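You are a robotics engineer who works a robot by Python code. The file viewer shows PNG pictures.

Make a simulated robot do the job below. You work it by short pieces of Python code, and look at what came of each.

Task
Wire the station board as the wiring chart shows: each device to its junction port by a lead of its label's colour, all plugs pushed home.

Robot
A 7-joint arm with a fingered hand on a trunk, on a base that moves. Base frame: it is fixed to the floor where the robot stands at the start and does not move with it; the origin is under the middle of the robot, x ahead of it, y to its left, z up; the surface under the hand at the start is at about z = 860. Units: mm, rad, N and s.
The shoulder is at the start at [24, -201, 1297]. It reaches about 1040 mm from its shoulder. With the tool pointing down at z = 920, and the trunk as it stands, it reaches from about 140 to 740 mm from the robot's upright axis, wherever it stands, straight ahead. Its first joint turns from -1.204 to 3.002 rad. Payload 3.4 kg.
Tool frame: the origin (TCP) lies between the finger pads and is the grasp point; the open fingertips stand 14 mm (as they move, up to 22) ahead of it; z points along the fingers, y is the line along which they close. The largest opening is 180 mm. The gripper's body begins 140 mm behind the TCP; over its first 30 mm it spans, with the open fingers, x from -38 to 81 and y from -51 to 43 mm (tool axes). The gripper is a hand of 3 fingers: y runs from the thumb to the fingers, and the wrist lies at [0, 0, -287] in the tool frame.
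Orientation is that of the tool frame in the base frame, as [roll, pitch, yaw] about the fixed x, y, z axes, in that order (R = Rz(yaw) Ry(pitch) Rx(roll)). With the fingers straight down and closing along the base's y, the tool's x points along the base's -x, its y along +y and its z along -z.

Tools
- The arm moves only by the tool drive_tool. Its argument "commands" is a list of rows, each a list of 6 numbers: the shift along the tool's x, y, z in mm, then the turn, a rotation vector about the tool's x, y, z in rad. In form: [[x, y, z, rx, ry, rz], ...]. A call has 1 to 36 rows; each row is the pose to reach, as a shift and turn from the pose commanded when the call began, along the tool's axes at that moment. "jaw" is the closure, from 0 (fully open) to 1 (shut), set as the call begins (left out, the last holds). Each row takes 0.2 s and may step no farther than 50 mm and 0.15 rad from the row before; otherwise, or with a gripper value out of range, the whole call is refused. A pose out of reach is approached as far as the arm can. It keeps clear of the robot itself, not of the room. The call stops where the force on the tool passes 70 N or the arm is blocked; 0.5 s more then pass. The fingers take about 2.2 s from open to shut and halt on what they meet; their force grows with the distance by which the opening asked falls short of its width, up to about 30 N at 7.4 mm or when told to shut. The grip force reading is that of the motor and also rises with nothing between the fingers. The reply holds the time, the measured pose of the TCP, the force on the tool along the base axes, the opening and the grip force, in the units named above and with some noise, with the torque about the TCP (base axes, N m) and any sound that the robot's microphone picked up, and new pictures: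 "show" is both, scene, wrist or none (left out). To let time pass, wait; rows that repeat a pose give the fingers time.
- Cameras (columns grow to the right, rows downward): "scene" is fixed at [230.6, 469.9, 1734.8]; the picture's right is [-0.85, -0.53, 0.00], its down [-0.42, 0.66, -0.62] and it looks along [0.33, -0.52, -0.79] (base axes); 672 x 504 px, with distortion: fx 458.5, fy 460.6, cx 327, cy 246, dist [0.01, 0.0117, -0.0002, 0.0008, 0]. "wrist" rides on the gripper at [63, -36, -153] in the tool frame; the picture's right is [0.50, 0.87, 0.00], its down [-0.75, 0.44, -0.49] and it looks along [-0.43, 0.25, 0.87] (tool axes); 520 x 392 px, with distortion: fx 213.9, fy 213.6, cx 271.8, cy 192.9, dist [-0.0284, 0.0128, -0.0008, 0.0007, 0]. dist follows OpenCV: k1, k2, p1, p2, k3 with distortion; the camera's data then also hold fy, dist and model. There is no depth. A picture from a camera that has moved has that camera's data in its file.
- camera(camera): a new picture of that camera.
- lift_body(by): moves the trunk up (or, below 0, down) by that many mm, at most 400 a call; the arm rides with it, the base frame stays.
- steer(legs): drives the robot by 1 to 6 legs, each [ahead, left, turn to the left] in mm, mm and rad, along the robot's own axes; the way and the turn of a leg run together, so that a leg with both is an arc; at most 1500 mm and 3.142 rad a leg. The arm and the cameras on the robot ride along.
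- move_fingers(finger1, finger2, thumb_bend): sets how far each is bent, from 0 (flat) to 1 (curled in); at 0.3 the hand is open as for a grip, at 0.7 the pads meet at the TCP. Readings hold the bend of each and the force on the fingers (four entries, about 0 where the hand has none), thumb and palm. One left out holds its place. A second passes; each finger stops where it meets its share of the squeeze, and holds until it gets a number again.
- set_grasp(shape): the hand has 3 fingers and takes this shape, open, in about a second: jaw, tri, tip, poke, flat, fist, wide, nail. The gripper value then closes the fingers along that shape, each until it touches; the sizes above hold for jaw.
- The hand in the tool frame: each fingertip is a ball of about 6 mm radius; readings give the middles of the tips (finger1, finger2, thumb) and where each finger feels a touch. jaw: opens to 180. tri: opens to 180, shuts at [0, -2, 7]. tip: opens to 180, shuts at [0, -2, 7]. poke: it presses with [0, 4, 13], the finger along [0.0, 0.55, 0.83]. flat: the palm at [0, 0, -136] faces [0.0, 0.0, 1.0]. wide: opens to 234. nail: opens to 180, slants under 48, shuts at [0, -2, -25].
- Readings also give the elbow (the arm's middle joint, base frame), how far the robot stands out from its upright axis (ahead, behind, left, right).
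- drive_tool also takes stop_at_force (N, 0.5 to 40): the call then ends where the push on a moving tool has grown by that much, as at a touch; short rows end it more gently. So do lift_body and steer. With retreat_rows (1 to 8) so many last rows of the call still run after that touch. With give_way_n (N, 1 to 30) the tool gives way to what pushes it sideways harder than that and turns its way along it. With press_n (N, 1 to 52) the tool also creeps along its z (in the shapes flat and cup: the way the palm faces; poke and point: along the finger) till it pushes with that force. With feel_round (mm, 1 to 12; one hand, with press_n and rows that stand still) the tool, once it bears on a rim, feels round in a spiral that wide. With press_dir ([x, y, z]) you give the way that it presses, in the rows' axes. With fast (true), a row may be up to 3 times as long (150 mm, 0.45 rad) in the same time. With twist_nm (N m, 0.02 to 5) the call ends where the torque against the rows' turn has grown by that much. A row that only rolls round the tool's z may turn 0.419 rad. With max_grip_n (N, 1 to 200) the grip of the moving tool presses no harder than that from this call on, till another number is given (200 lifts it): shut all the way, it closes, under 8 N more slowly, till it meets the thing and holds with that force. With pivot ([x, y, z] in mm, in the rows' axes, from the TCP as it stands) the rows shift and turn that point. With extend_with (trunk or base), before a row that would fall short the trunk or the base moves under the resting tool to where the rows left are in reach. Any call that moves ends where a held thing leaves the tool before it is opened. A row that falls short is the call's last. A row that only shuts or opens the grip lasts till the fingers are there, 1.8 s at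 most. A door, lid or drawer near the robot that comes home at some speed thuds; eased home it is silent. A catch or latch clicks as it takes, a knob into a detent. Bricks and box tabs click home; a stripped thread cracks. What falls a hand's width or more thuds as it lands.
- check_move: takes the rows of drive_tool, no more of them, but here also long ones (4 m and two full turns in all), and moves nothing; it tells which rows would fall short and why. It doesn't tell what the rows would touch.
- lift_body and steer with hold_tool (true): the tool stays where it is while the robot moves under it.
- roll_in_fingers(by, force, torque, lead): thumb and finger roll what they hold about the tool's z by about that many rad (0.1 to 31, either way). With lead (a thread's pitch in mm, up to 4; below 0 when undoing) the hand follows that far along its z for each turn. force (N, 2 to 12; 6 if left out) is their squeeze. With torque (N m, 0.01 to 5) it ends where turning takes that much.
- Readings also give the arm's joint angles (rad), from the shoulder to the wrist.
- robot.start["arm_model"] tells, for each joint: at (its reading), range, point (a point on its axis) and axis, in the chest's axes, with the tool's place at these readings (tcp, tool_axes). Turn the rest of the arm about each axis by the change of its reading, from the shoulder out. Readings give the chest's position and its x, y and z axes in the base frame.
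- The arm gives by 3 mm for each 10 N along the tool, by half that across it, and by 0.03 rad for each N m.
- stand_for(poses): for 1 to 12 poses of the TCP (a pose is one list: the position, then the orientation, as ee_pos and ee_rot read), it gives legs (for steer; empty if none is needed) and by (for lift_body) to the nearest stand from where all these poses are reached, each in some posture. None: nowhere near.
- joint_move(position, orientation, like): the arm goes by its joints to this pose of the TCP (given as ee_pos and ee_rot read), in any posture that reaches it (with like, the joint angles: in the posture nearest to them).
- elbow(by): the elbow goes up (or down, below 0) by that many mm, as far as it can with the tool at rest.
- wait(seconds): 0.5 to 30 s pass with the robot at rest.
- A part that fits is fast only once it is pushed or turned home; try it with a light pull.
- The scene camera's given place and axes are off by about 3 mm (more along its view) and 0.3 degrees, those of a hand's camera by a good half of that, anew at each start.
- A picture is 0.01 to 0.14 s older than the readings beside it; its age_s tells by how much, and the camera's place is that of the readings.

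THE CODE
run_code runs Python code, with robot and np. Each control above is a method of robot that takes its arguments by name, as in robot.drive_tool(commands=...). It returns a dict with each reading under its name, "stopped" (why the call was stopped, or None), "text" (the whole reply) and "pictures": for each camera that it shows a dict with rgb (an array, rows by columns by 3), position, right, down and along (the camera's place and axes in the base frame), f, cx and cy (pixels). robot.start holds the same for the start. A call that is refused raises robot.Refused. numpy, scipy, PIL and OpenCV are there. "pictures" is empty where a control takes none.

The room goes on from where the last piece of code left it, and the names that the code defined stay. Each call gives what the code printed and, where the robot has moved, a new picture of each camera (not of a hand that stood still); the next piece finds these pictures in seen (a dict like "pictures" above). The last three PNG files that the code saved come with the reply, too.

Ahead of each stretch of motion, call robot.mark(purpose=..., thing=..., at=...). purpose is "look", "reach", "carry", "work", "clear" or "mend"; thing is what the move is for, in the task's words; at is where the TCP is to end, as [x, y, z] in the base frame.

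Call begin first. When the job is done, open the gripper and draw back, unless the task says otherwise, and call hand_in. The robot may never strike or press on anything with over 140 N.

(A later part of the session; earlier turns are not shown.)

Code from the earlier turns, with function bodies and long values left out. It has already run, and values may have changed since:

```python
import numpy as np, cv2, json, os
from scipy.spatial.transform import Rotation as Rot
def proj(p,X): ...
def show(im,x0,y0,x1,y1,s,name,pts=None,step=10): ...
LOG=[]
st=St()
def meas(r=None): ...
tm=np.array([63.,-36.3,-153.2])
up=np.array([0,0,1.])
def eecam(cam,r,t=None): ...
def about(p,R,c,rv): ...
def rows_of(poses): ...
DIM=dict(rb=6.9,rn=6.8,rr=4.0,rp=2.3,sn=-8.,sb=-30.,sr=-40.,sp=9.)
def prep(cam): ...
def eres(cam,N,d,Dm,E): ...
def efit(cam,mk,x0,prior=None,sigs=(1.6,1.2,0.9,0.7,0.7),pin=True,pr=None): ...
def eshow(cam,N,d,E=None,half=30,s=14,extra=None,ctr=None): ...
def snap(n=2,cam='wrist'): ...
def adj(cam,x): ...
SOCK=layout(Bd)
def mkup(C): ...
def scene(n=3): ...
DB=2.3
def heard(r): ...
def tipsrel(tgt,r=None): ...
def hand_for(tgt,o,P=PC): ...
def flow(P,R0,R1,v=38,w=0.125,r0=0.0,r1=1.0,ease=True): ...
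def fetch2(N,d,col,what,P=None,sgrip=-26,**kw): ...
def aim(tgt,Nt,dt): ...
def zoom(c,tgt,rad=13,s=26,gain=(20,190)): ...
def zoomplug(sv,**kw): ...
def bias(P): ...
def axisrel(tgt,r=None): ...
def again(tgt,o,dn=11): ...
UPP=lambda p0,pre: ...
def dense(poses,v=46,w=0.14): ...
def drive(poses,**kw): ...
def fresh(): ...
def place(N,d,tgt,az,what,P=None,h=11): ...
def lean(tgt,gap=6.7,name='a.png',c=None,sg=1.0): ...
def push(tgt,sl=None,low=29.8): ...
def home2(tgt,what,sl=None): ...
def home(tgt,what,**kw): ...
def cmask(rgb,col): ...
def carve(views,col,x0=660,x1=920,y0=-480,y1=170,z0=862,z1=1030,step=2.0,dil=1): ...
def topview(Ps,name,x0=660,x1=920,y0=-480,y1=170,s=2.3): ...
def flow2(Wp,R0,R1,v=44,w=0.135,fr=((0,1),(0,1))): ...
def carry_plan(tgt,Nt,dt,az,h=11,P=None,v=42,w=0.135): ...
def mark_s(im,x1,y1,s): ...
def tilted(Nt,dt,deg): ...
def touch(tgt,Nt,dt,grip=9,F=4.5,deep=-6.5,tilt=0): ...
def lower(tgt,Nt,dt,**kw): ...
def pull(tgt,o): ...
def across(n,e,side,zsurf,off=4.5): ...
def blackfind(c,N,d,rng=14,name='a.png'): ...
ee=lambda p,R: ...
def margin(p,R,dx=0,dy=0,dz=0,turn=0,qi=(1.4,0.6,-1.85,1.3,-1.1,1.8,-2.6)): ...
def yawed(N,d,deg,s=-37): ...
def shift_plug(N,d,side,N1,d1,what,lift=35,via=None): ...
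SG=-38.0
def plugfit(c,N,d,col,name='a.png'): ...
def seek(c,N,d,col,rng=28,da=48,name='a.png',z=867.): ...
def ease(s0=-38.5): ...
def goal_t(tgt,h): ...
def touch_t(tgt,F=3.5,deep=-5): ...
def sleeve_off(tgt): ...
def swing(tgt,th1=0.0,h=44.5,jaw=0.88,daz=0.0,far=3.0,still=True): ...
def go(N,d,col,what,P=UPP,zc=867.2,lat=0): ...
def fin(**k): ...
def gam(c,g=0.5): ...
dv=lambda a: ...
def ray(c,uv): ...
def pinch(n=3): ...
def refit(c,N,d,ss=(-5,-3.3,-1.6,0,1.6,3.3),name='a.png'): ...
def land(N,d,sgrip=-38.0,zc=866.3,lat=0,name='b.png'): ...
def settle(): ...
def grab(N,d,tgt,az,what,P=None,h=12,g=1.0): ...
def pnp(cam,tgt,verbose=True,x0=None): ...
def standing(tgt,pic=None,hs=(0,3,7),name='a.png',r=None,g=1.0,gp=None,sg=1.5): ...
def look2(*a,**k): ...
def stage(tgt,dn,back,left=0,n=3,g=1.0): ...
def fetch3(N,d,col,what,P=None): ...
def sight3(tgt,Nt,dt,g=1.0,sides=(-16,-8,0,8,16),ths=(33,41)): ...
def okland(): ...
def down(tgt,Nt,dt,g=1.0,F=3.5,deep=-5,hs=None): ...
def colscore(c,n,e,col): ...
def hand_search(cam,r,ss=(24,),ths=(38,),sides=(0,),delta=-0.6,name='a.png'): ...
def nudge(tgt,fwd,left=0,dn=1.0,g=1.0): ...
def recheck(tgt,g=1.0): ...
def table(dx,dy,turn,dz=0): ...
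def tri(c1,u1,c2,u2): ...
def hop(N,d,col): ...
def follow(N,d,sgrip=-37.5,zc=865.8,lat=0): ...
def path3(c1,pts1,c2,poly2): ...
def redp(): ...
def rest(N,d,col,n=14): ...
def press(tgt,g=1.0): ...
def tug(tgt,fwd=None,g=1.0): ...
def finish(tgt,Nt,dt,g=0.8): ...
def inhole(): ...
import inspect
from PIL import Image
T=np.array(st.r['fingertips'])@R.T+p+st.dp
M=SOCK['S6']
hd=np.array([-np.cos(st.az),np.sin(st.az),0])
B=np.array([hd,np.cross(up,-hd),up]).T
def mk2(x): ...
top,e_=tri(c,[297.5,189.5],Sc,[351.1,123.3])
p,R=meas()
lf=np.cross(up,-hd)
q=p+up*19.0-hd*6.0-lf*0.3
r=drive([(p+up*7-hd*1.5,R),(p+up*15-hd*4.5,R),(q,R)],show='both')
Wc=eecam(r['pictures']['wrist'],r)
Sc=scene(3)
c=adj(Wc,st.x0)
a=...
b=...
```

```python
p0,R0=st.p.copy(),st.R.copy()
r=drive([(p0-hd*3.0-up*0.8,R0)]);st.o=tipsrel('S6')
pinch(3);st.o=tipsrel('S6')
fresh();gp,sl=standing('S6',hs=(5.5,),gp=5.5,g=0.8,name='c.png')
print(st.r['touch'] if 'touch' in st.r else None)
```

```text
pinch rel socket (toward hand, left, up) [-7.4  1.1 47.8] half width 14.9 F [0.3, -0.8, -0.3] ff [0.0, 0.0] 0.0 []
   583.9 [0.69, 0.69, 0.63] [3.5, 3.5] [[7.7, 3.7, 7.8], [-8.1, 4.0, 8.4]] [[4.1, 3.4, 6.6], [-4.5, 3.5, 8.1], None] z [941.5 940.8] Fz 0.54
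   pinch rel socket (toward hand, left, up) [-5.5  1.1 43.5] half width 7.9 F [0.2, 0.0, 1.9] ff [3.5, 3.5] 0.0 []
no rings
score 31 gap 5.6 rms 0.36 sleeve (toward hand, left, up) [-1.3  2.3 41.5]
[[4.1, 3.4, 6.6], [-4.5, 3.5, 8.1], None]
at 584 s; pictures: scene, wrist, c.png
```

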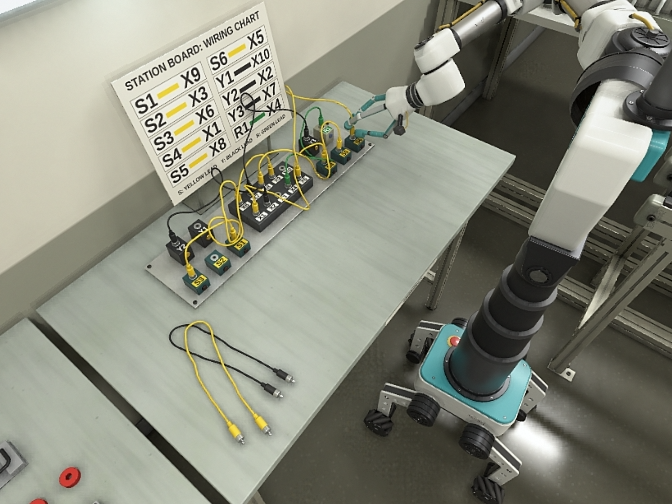

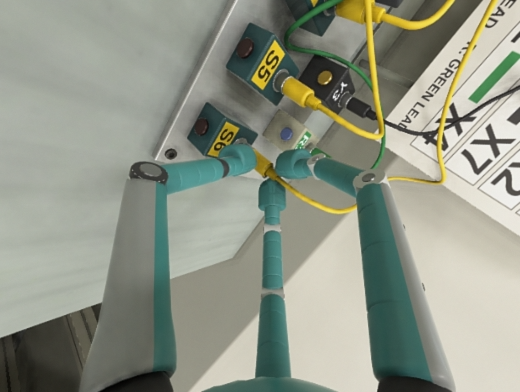

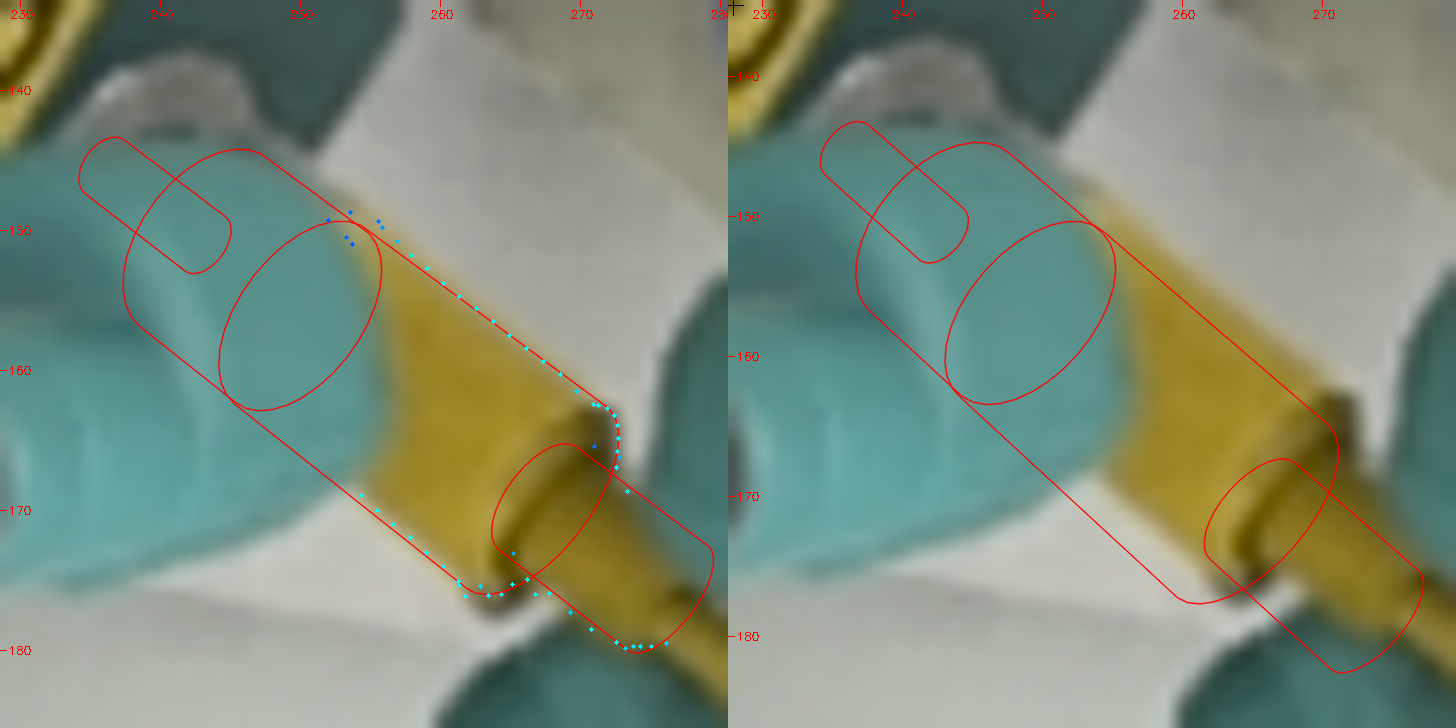

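```python
robot.mark(purpose='work',thing='press the plug home in S6',at=[float(v) for v in st.p-up*14+hd*6])
o=stage('S6',6.5,5.2,left=-0.8,g=0.8);print(st.r.get('touch'))
```

```text
584.9 None [[7.6, 5.2, 6.5], [-6.8, 5.0, 6.8]]
   pinch rel socket (toward hand, left, up) [-0.1 -0.4 39.1] half width 7.2 F [1.4, -0.2, 2.1] ff [3.0, 3.2] 0.1 []
no rings
score 45 gap 3.0 rms 0.31 sleeve (toward hand, left, up) [ 3.2 -2.  38.8]
[[4.2, 3.0, 6.1], [-3.4, 2.6, 6.8], None]
at 585 s; pictures: scene, wrist, a.png
```

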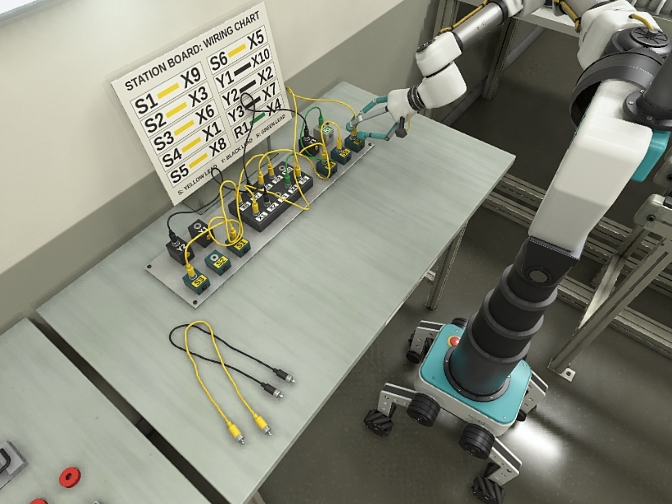

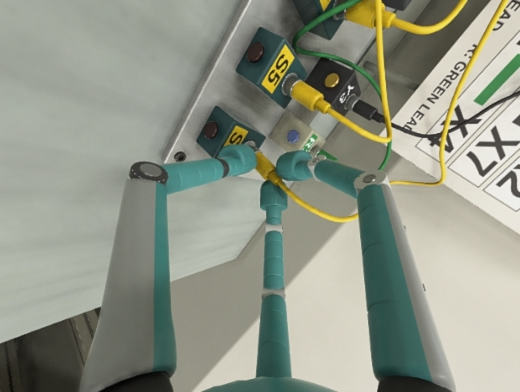

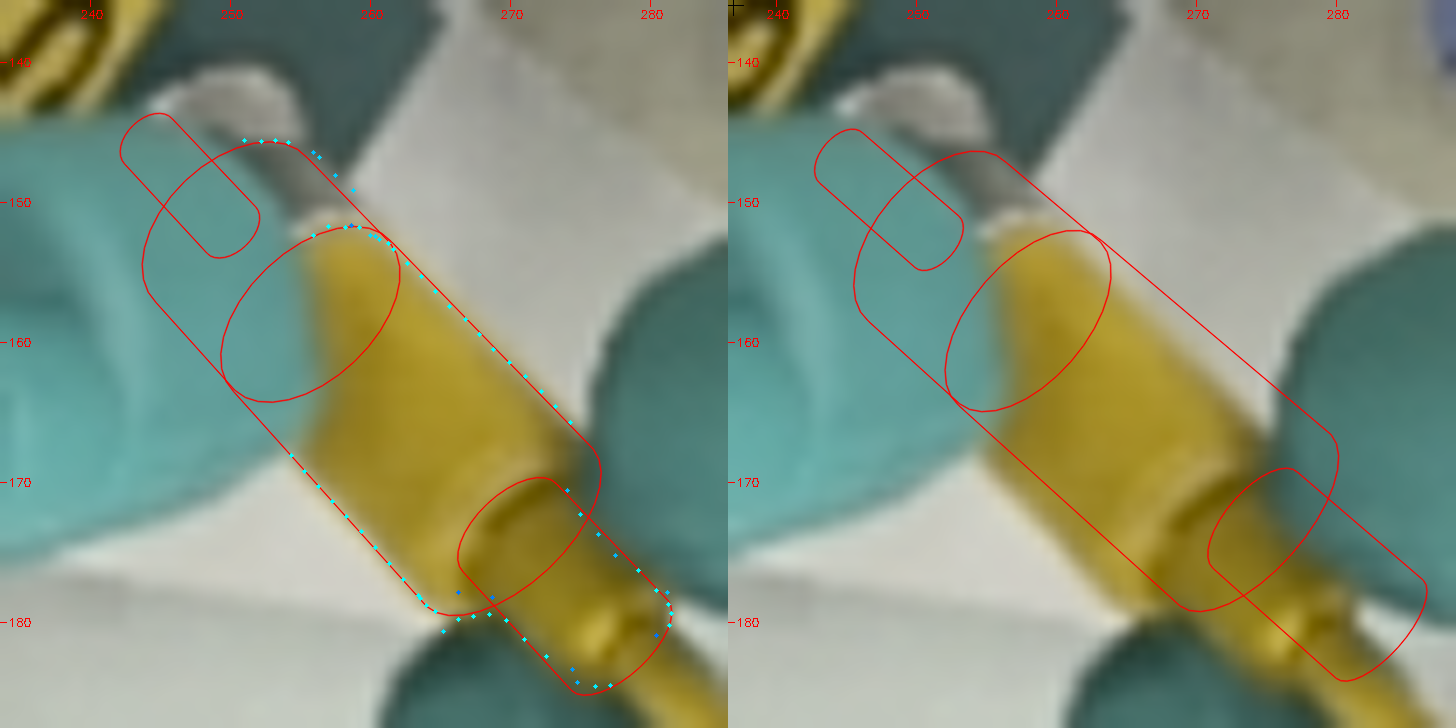

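```python
o=stage('S6',8.0,-0.3,left=1.2,n=4,g=0.8);print(st.r.get('touch'),st.snap)
```

```text
586.4 None [[10.5, 8.6, 7.9], [-6.2, 9.3, 7.4]]
   pinch rel socket (toward hand, left, up) [-5.1  4.2 36.9] half width 8.3 F [0.4, 1.3, 8.0] ff [3.0, 4.3] 0.0 []
no rings
score 56 gap 3.5 rms 0.24 sleeve (toward hand, left, up) [-0.3  3.  39.5]
[[6.6, 4.5, 9.3], [-3.9, 5.8, 7.4], None] False
at 586 s; pictures: scene, wrist, a.png
```

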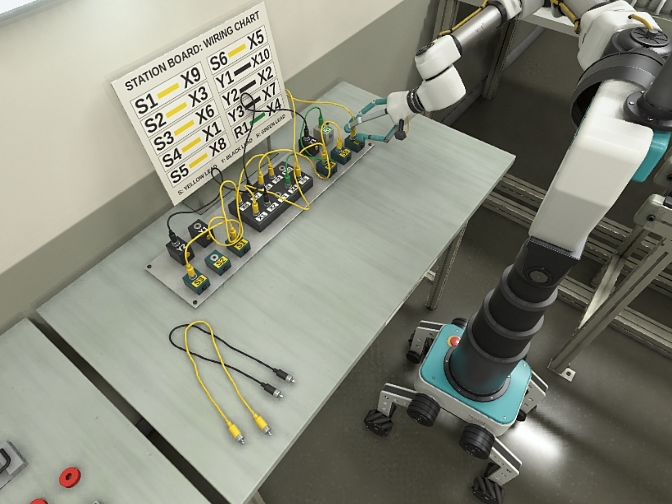

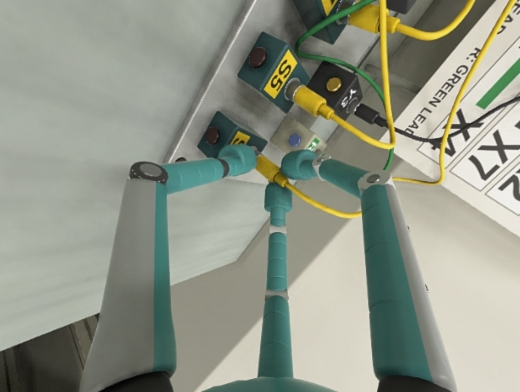

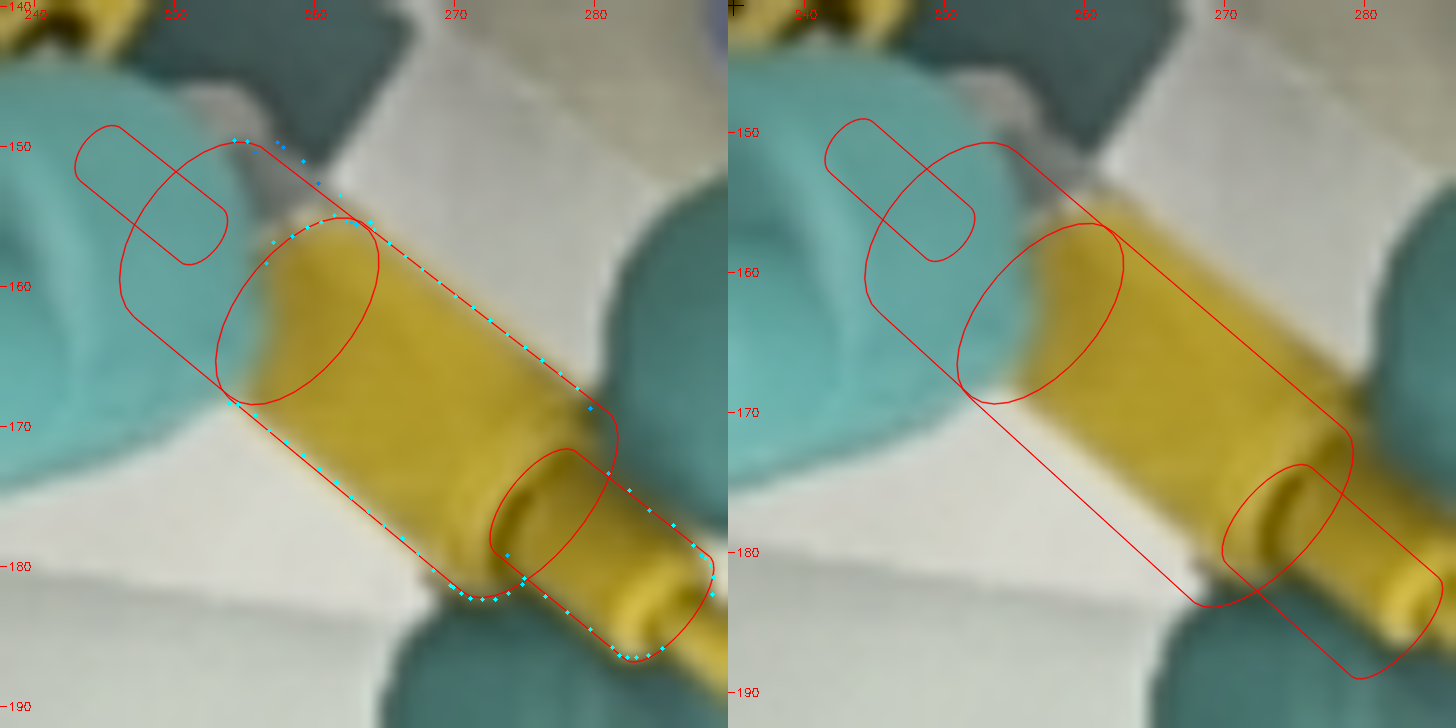

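```python
o=stage('S6',4.0,3.8,left=-2.2,n=3,g=0.8);print(st.r.get('touch'),st.snap)
```

```text
587.6 None [[14.2, 6.4, 9.1], [-9.2, 6.0, 7.2]]
   pinch rel socket (toward hand, left, up) [ 1.4  0.7 25.5] half width 11.7 F [1.2, -0.4, 1.2] ff [1.4, 1.6] 0.0 []
no rings
score 56 gap 2.1 rms 0.34 sleeve (toward hand, left, up) [ 4.7  0.3 37.8]
[[9.2, 5.7, 7.5], [-4.3, 5.9, 7.2], None] False
at 588 s; pictures: scene, wrist, a.png
```

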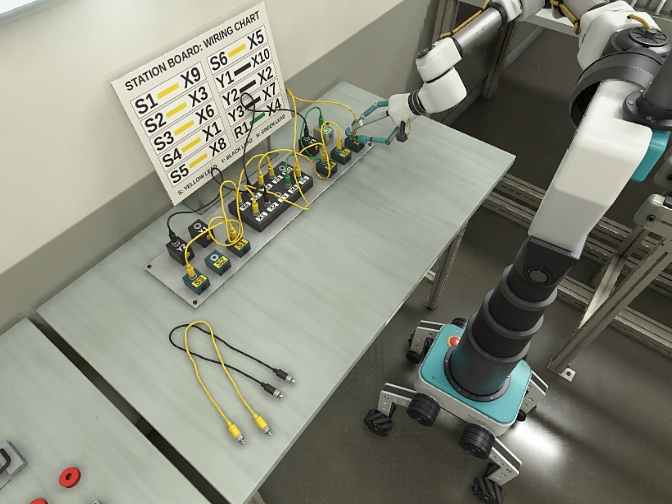

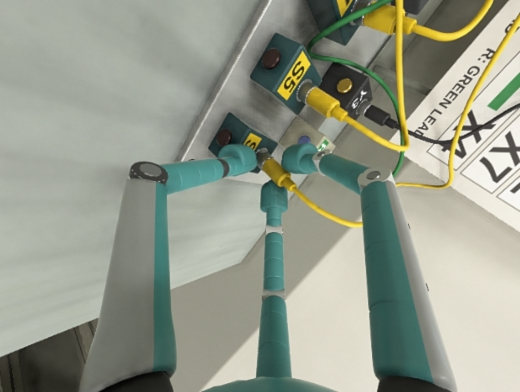

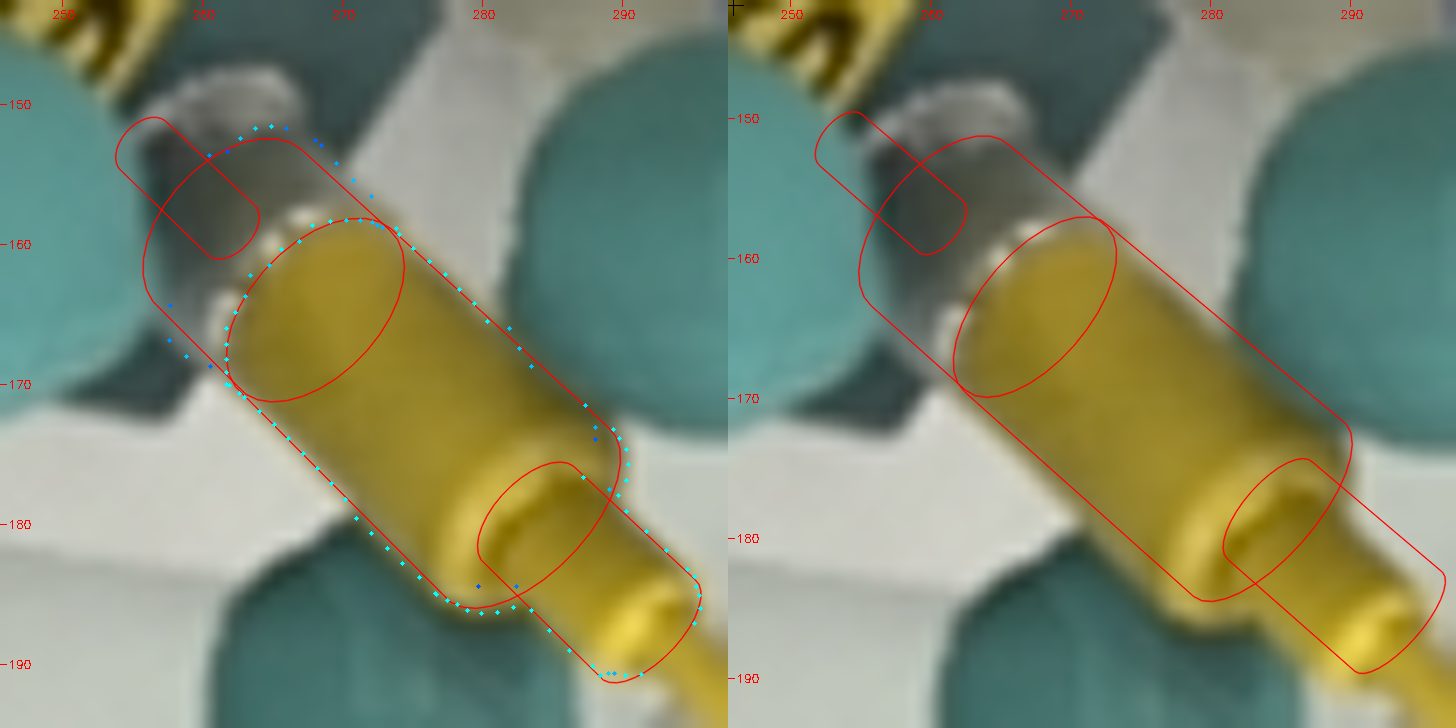

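```python
p0,R0=st.p.copy(),st.R.copy()
q=p0+up*16.7-hd*2.0+lf*1.8
robot.mark(purpose='mend',thing='pinch the sleeve of the plug in S6 more firmly',at=[float(v) for v in q])
fin(finger1=0.648,finger2=0.655)
r=drive([(p0+(q-p0)*0.45,R0),(p0+(q-p0)*0.85,R0),(q,R0)],show='both',max_grip_n=24);print(r['ee_pos'],r['fingertips']);st.o=tipsrel('S6')
gp,sl=standing('S6',hs=(3,),gp=3,sg=3,g=0.8,name='c.png')
Wc=eecam(r['pictures']['wrist'],r);Sc=scene(3);c=adj(Wc,st.x0)
pts=[M,M+up*3,M+up*(3+9.3),M+up*(3+30.3),M+up*(3+41.2)]
a=show(np.uint8(Wc['rgb']),225,125,295,195,11,None,pts=proj(c,pts));b=show(np.uint8(Sc['rgb']),335,108,370,143,22,None,step=5,pts=proj(Sc,pts))
Image.fromarray(np.hstack([a,b])).save('a.png')
```

```text
588.8 [0.64, 0.65, 0.63] [0.0, 0.0] [[17.1, 9.2, 8.3], [-15.9, 7.9, 6.9]] None z [926.7 925.6] Fz 0.21
[719.7, -457.4, 942.0] [[17.5, 10.2, 7.8], [-15.9, 7.9, 6.9], [-0.6, -22.7, 6.8]]
   pinch rel socket (toward hand, left, up) [-2.2  1.4 46.4] half width 16.7 F [0.8, -0.7, 0.4] ff [0.0, 0.0] 0.0 []
no rings
score 56 gap 3.7 rms 0.22 sleeve (toward hand, left, up) [ 1.7  0.7 39.7]
at 590 s; pictures: scene, wrist, c.png, a.png
```

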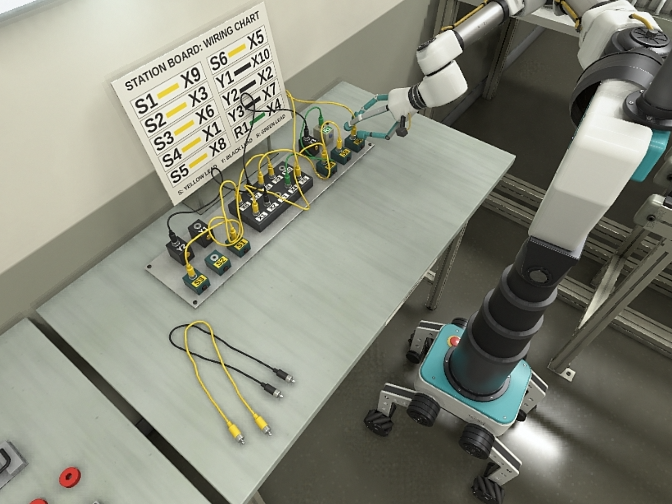

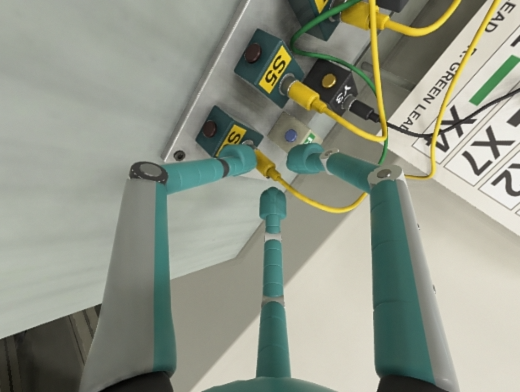

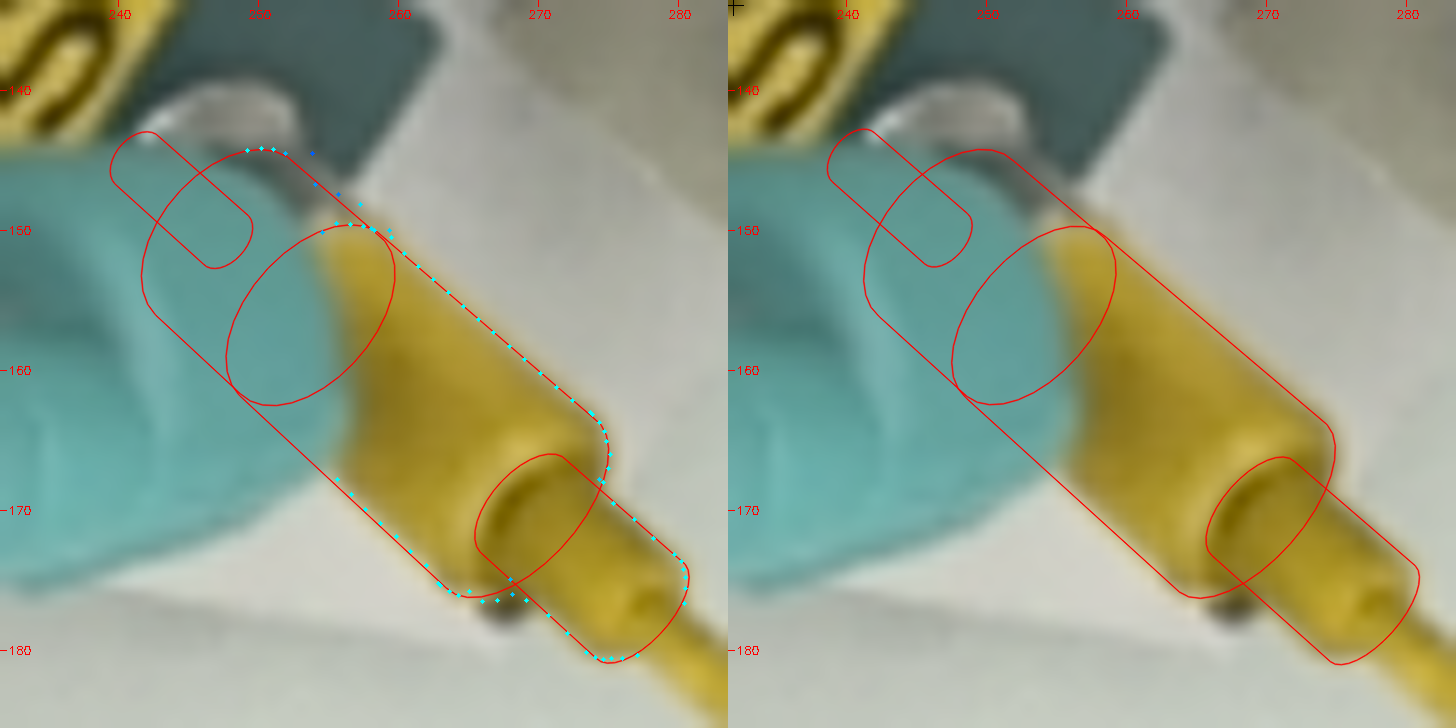

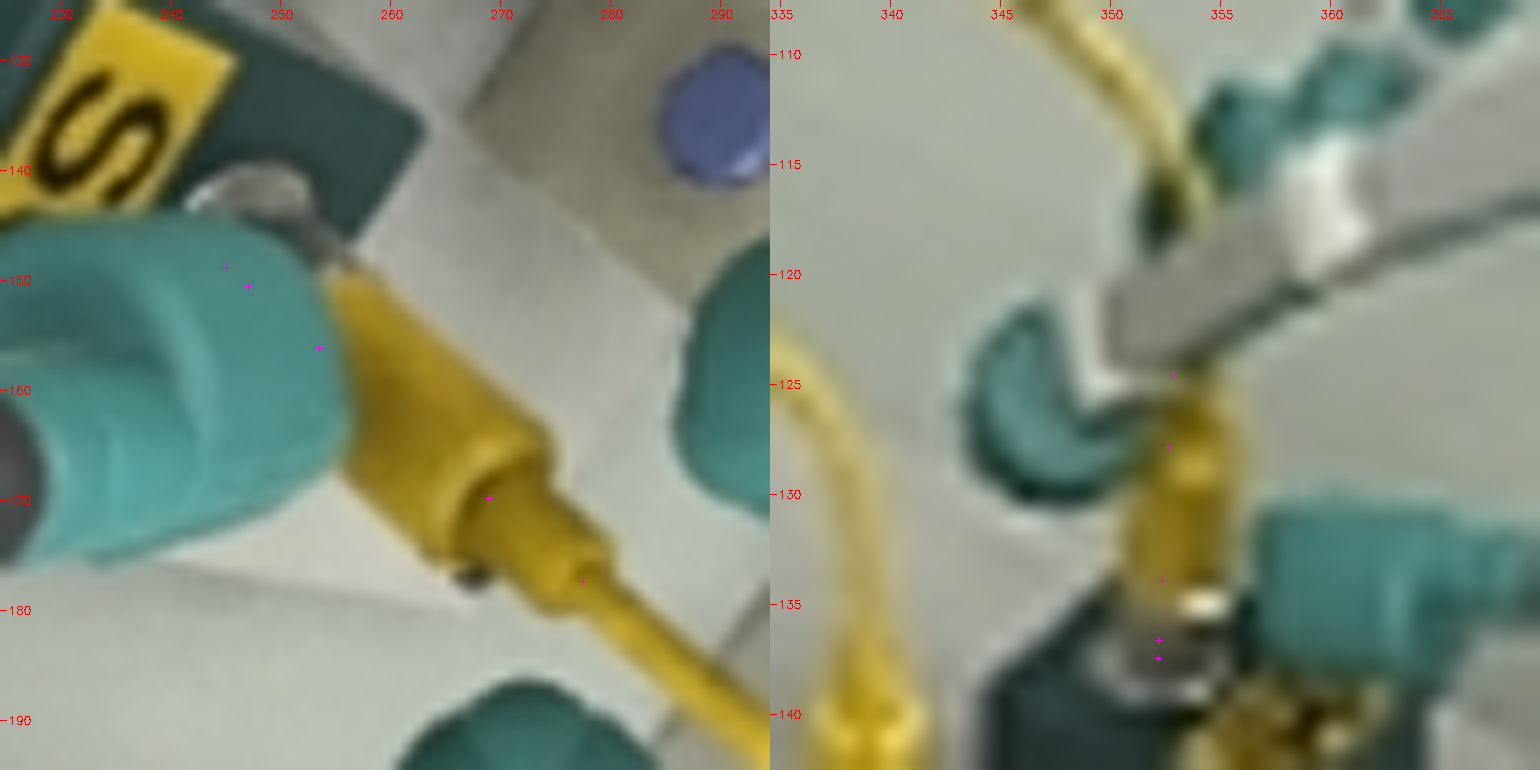

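```python
fin(finger1=0.695,finger2=0.695)
fin(finger1=0.72,finger2=0.72);st.o=tipsrel('S6')
fresh();gp,sl=standing('S6',hs=(3.5,),gp=3.5,g=0.8,name='c.png')
```

```text
591.0 [0.69, 0.69, 0.63] [3.7, 3.3] [[7.4, 4.2, 8.0], [-8.0, 4.2, 8.0]] [[3.3, 2.7, 6.2], [-3.3, 1.7, 7.1], None] z [940.4 940. ] Fz 0.67
   592.1 [0.71, 0.71, 0.63] [0.0, 0.1] [[3.2, 4.4, 5.4], [-2.9, 3.8, 5.9]] [None, None, [0.4, -17.9, 10.4]] z [941.4 940.4] Fz 1.89
   pinch rel socket (toward hand, left, up) [ 2.   0.6 43.3] half width 3.0 F [1.8, 0.3, 2.1] ff [0.0, 0.1] 1.1 []
no rings
score 35 gap 2.1 rms 0.45 sleeve (toward hand, left, up) [ 3.8 -2.4 37.8]
at 592 s; pictures: scene, wrist, c.png
```

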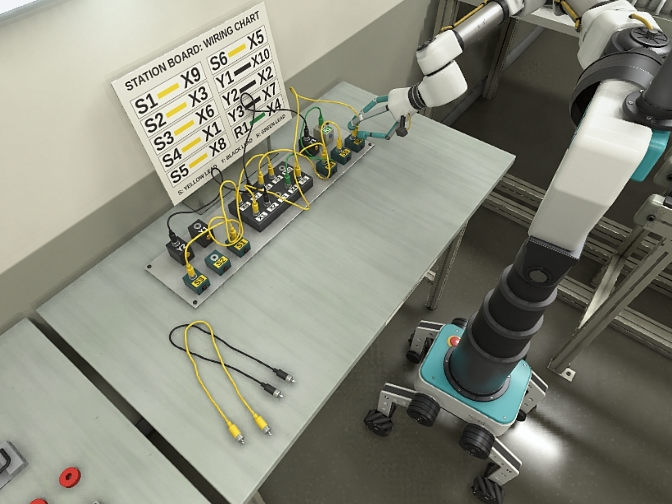

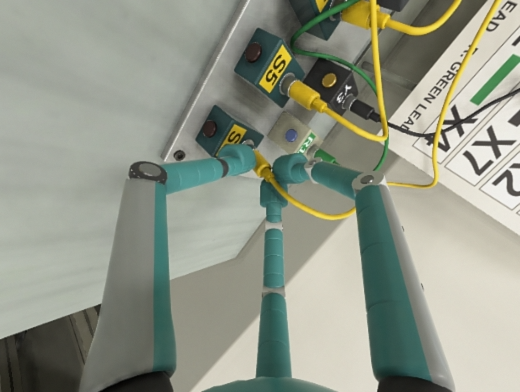

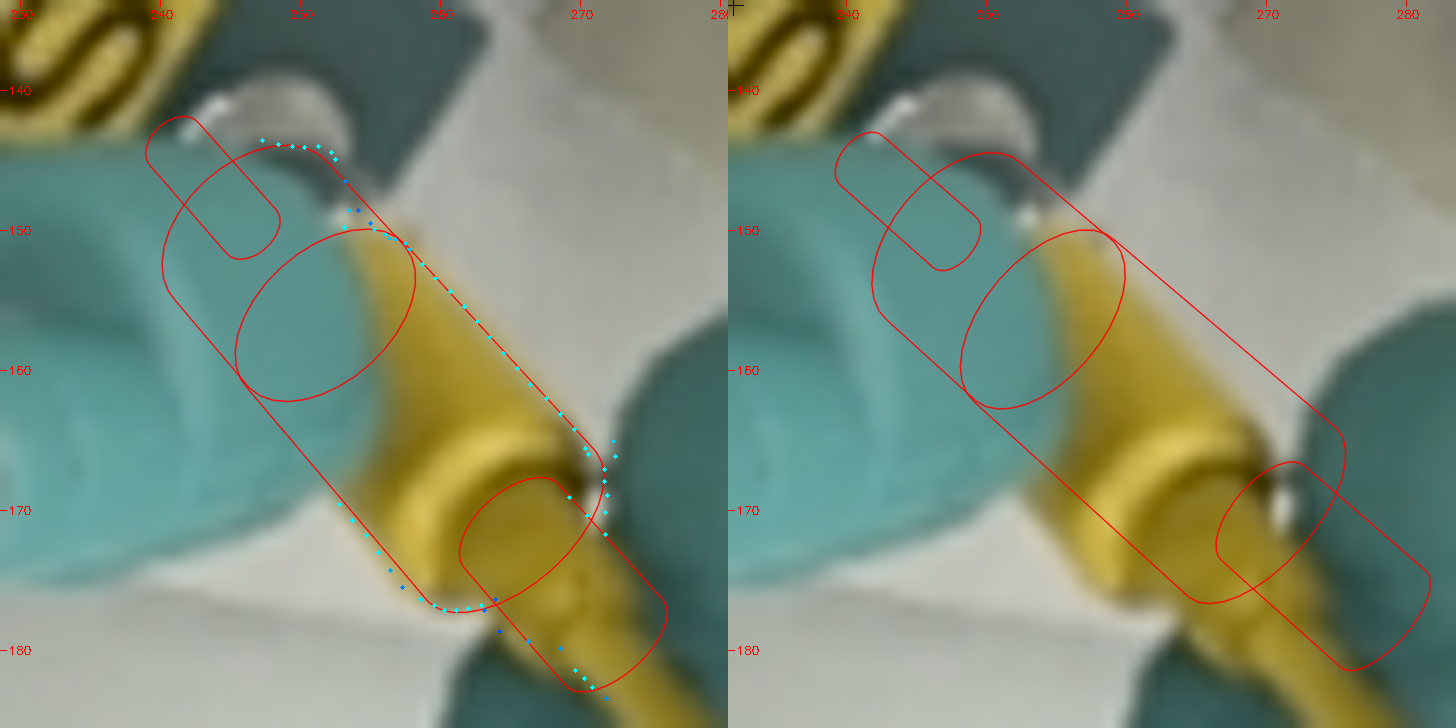

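```python
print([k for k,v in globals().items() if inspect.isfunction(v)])
Wc=snap(3);Sc=scene(3);c=adj(Wc,st.x0)
a=show(np.uint8(Wc['rgb']),225,125,295,195,11,None,pts=proj(c,pts));b=show(np.uint8(Sc['rgb']),335,108,370,143,22,None,step=5,pts=proj(Sc,pts))
Image.fromarray(np.hstack([a,b])).save('a.png')
# history of presses
for L in LOG:
    if any('snap' in h for h in heard(L)): print(L['time'],L['ee_pos'],np.round(L['ee_rot'],2),L['force'],L['finger forces'],L['fingertips'],L.get('bend'),L.get('shape'))
```

```text
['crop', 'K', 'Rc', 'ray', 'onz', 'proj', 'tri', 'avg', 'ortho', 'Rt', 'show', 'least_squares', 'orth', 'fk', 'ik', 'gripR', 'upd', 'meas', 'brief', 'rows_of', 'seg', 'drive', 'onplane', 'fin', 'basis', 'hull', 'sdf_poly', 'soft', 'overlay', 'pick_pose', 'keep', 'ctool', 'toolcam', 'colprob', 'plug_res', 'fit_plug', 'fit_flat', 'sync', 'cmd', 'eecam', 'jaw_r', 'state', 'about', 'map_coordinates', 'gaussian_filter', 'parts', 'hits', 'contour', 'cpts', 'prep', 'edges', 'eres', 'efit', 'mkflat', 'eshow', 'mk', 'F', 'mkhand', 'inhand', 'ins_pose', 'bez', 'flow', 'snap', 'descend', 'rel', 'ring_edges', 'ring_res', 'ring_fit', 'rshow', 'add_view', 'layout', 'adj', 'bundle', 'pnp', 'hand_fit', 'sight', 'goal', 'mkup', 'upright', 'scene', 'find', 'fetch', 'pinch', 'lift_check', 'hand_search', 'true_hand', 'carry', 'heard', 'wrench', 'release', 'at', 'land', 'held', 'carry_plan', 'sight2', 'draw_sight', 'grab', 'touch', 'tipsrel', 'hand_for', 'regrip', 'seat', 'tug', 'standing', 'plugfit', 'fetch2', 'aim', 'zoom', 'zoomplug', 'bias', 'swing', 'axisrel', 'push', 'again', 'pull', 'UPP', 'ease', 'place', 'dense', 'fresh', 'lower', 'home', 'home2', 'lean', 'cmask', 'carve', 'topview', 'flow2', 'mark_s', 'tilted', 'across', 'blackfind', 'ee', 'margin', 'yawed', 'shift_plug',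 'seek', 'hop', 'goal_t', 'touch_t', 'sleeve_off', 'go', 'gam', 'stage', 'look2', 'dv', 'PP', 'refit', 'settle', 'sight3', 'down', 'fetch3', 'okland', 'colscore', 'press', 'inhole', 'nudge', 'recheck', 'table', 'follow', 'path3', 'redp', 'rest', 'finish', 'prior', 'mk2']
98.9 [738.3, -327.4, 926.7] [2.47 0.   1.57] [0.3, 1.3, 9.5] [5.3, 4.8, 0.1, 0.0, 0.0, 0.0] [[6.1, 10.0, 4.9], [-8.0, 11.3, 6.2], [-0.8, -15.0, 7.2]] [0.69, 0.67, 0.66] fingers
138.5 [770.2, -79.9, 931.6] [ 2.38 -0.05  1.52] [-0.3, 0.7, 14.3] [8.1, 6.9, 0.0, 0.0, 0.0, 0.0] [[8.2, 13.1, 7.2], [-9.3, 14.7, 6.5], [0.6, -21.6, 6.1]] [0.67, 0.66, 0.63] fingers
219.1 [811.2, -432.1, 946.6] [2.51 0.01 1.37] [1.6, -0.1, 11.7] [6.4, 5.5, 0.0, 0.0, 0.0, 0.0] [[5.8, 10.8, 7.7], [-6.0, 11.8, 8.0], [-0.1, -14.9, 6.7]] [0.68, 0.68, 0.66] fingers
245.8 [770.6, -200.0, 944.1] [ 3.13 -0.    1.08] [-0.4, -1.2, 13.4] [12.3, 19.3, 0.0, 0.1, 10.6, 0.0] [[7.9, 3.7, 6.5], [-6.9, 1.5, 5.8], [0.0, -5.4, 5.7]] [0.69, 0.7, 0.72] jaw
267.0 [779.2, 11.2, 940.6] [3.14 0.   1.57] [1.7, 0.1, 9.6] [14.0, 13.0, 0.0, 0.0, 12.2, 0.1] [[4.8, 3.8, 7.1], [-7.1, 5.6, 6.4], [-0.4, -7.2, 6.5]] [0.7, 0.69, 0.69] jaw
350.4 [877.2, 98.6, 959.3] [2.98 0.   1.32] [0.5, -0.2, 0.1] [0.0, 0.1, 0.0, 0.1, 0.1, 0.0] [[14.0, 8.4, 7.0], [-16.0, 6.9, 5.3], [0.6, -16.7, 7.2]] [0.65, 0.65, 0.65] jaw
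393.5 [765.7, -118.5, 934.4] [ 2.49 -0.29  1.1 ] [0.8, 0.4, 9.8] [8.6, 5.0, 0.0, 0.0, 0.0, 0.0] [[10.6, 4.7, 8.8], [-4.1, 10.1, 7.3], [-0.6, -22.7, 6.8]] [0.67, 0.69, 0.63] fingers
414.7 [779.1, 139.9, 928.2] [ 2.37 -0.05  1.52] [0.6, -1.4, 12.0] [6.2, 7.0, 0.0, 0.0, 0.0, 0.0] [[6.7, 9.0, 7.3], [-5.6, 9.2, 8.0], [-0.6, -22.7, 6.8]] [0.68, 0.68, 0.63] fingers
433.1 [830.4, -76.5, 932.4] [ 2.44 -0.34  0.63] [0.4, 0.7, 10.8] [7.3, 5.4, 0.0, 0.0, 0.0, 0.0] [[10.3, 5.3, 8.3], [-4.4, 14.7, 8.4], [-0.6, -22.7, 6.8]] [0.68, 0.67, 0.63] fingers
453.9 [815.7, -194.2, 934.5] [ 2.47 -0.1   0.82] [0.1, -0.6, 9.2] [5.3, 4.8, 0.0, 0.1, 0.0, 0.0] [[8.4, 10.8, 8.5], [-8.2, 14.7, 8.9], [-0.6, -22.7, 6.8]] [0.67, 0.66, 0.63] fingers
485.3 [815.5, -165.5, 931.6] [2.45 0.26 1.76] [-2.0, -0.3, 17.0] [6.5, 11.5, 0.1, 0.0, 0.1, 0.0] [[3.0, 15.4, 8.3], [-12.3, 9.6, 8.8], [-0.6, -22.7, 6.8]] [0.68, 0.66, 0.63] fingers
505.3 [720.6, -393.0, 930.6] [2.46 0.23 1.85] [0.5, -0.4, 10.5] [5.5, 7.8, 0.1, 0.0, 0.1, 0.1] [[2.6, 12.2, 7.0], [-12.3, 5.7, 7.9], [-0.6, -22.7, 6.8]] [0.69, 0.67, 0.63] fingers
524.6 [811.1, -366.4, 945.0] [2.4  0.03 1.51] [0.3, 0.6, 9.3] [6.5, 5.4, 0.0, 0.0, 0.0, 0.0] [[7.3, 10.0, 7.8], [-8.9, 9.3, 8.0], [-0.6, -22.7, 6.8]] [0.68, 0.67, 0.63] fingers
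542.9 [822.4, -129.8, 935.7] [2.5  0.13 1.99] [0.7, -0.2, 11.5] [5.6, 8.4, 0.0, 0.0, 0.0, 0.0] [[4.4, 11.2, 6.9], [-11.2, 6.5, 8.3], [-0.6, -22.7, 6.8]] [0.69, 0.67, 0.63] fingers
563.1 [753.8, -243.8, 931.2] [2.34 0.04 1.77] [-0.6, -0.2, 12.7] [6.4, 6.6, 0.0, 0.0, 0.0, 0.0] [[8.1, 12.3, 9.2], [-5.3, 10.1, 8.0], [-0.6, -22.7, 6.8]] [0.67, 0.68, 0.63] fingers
at 592 s; pictures: a.png
```

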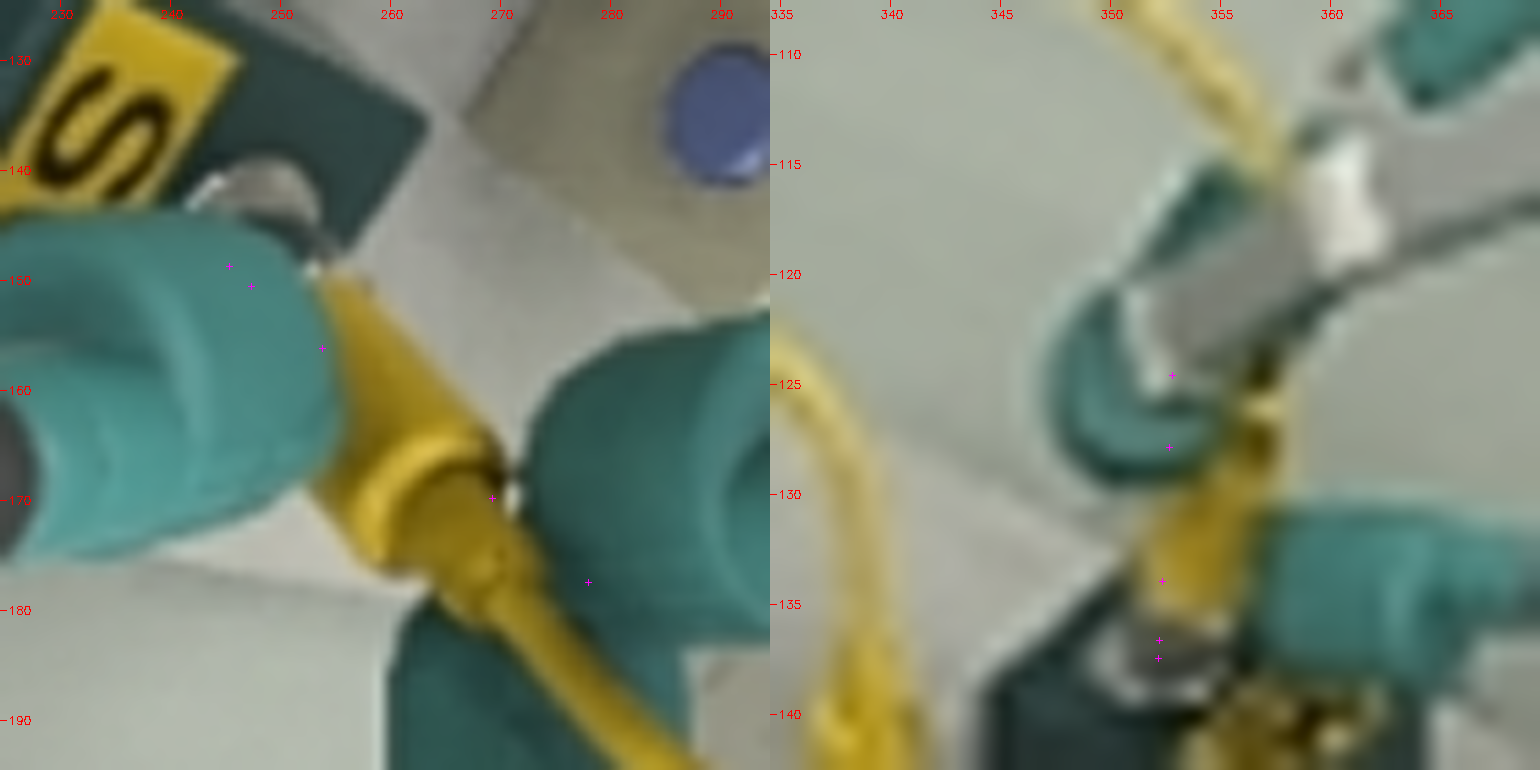

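```python
def rel3(X): return ((np.array(X)-M)@B).round(1)
def tri_f(c1,u1,c2,u2):
    a,b=ray(c1,u1)[0],ray(c2,u2)[0];t=np.linalg.lstsq(np.c_[a,-b],c2['position']-c1['position'],rcond=None)[0];p,q=c1['position']+a*t[0],c2['position']+b*t[1];return p,np.linalg.norm(p-q)
X,e_=tri_f(c,[263.7,170.3],Sc,[356,127]);print(rel3(X),e_)
cg=gam(c,0.8);pr=prep(cg);best=[]
def mk3(x):
    e=np.array([x[3]/30,x[4]/30,-1.]);e/=np.linalg.norm(e);return M+[x[0],x[1],0]-e*x[2],e
for h in (2,4,6):
  for tx in (6,9,12):
    for ty in (0,2):
        (n,e),x,E,rms=efit(cg,mk3,[0,0,h,tx,ty],prior=lambda x:np.r_[x[:2]/0.7,(x[2]-4)/5,(x[3]-9)/5,x[4]/8],pin=False,pr=pr,sigs=(1.6,1.1,0.8))
        res=np.abs(eres(cg,n,e,DIM,E))/np.sqrt(E[3]);best.append(((E[3]*np.exp(-(res/0.45)**2)).sum(),n,e,E,rms,x))
best.sort(key=lambda b:-b[0])
for b_ in best[:5]:print(round(b_[0]),b_[5].round(1),rel3(b_[1]-b_[2]*36))
sc,n,e,E,rms,x=best[0]
a=eshow(cg,n,e,E,half=26,s=14);b=eshow(Sc,n,e,None,half=13,s=28);Image.fromarray(np.hstack([a,b])).save('a.png')
p,R=meas();print(rel3(np.array(st.r['fingertips'])@R.T+p+st.dp))
```

```text
[10.4  1.  35. ] 4.238586434899186
53 [0.  0.4 4.3 7.7 0.8] [10.   0.2 39.1]
52 [0.  0.4 4.1 7.4 1. ] [ 9.7  0.  38.9]
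52 [0.  0.4 4.1 7.4 1. ] [ 9.6 -0.  38.9]
52 [0.  0.4 3.9 7.2 1.1] [ 9.4 -0.1 38.7]
51 [0.  0.4 4.  7.3 1. ] [ 9.5 -0.1 38.9]
[[ 3.8  4.5 44.7]
 [ 4.  -1.6 43.8]
 [20.7  1.9 23.3]]
at 592 s; pictures: a.png
```

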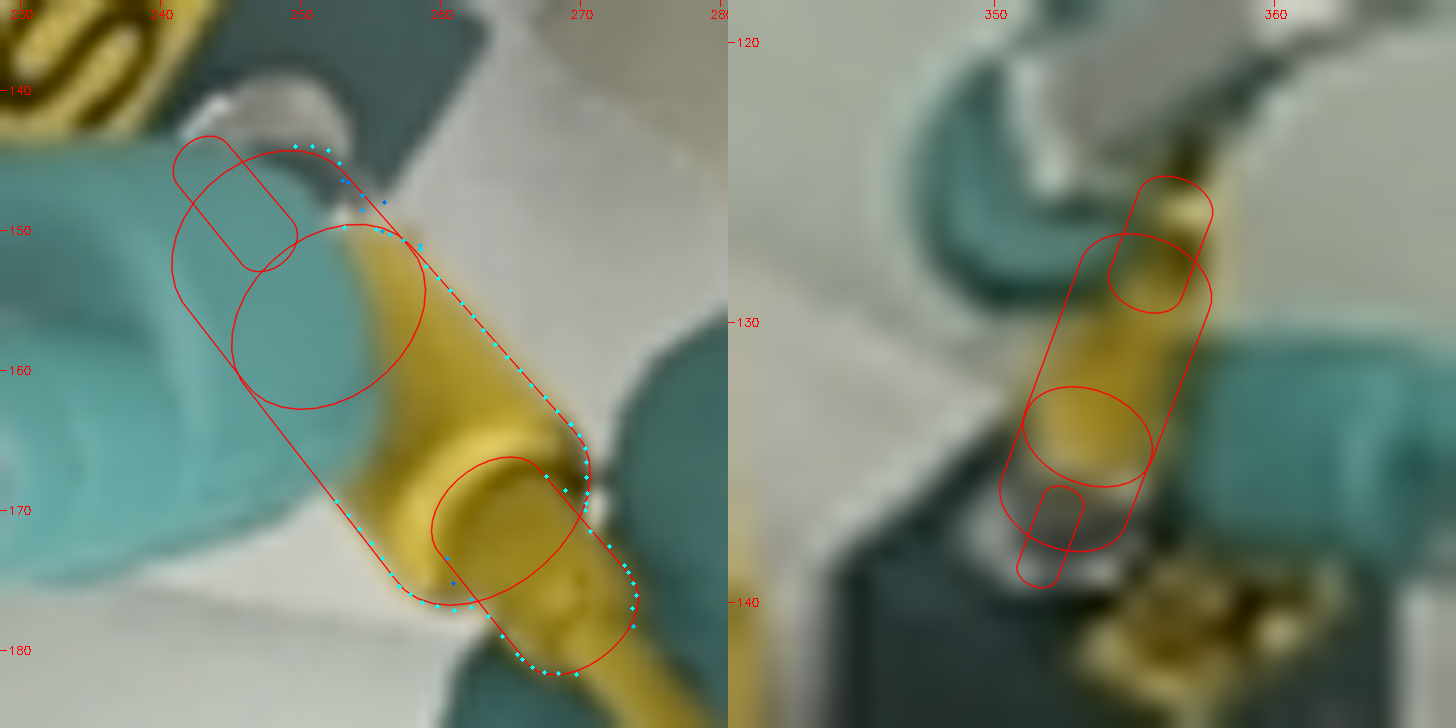

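```python
p0,R0=st.p.copy(),st.R.copy()
PCs=np.array([0,3.9,7.9])
q=hand_for('S6',(0.3,0.3,41.3),P=PCs)
cpt=q+R0@PCs
ang=0.235
def pitched(pq,a): 
    cc=pq+R0@PCs;return about(pq,R0,cc,R0[:,0]*a)
pa=p0-hd*5.8-up*1.5
ps=[(p0*0.5+pa*0.5,R0),(pa,R0),pitched(pa*0.6+q*0.4,ang*0.3),pitched(pa*0.2+q*0.8,ang*0.7),pitched(q,ang)]
print(Rot.from_matrix(ps[-1][1]).as_euler('xyz'),(q-p0)@B)
t=robot.check_move(commands=rows_of(ps+[(ps[-1][0]-up*20,ps[-1][1])]))['text'];print(t)
if 'every row is in reach' in t:
    robot.mark(purpose='mend',thing='set the plug in S6 upright and pinch its sleeve',at=[float(v) for v in ps[-1][0]])
    fin(finger1=0.67,finger2=0.67)
    r=drive(ps,show='both',max_grip_n=12);print(r['ee_pos'],r['ee_rot'],r['fingertips'],r['joint angles']);st.o=tipsrel('S6')
    gp,sl=standing('S6',hs=(4,),gp=4,sg=2,g=0.8,name='c.png')
    Wc=eecam(r['pictures']['wrist'],r);Sc=scene(3);c=st.cam
    a=show(np.uint8(Wc['rgb']),225,125,295,195,11,None,pts=proj(c,pts));b=show(np.uint8(Sc['rgb']),335,108,370,143,22,None,step=5,pts=proj(Sc,pts))
    Image.fromarray(np.hstack([a,b])).save('a.png')
```

```text
[ 2.52 -0.03  1.63] [-0.18 -0.19 -0.31]
every row is in reach
fingertips at the last pose, as now bent (base frame): [[726.0, -454.0, 921.0], [726.0, -462.0, 920.0], [706.0, -458.0, 904.0]]
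   593.3 [0.67, 0.67, 0.63] [0.0, 0.1] [[10.5, 6.4, 6.7], [-12.5, 6.8, 6.9]] None z [942.3 941.8] Fz 0.0
[720.9, -458.9, 942.6] [2.524, -0.032, 1.629] [[10.9, 6.7, 8.4], [-11.7, 6.8, 7.5], [-0.6, -22.7, 6.8]] [1.752, 1.021, -1.957, 2.068, -2.203, 1.004, -1.911]
   pinch rel socket (toward hand, left, up) [-1.5 -1.2 42. ] half width 11.3 F [0.3, -0.3, 0.6] ff [0.1, 0.1] 0.1 []
no rings
score 53 gap 4.0 rms 0.32 sleeve (toward hand, left, up) [ 1.  -1.2 39.9]
at 595 s; pictures: scene, wrist, c.png, a.png
```

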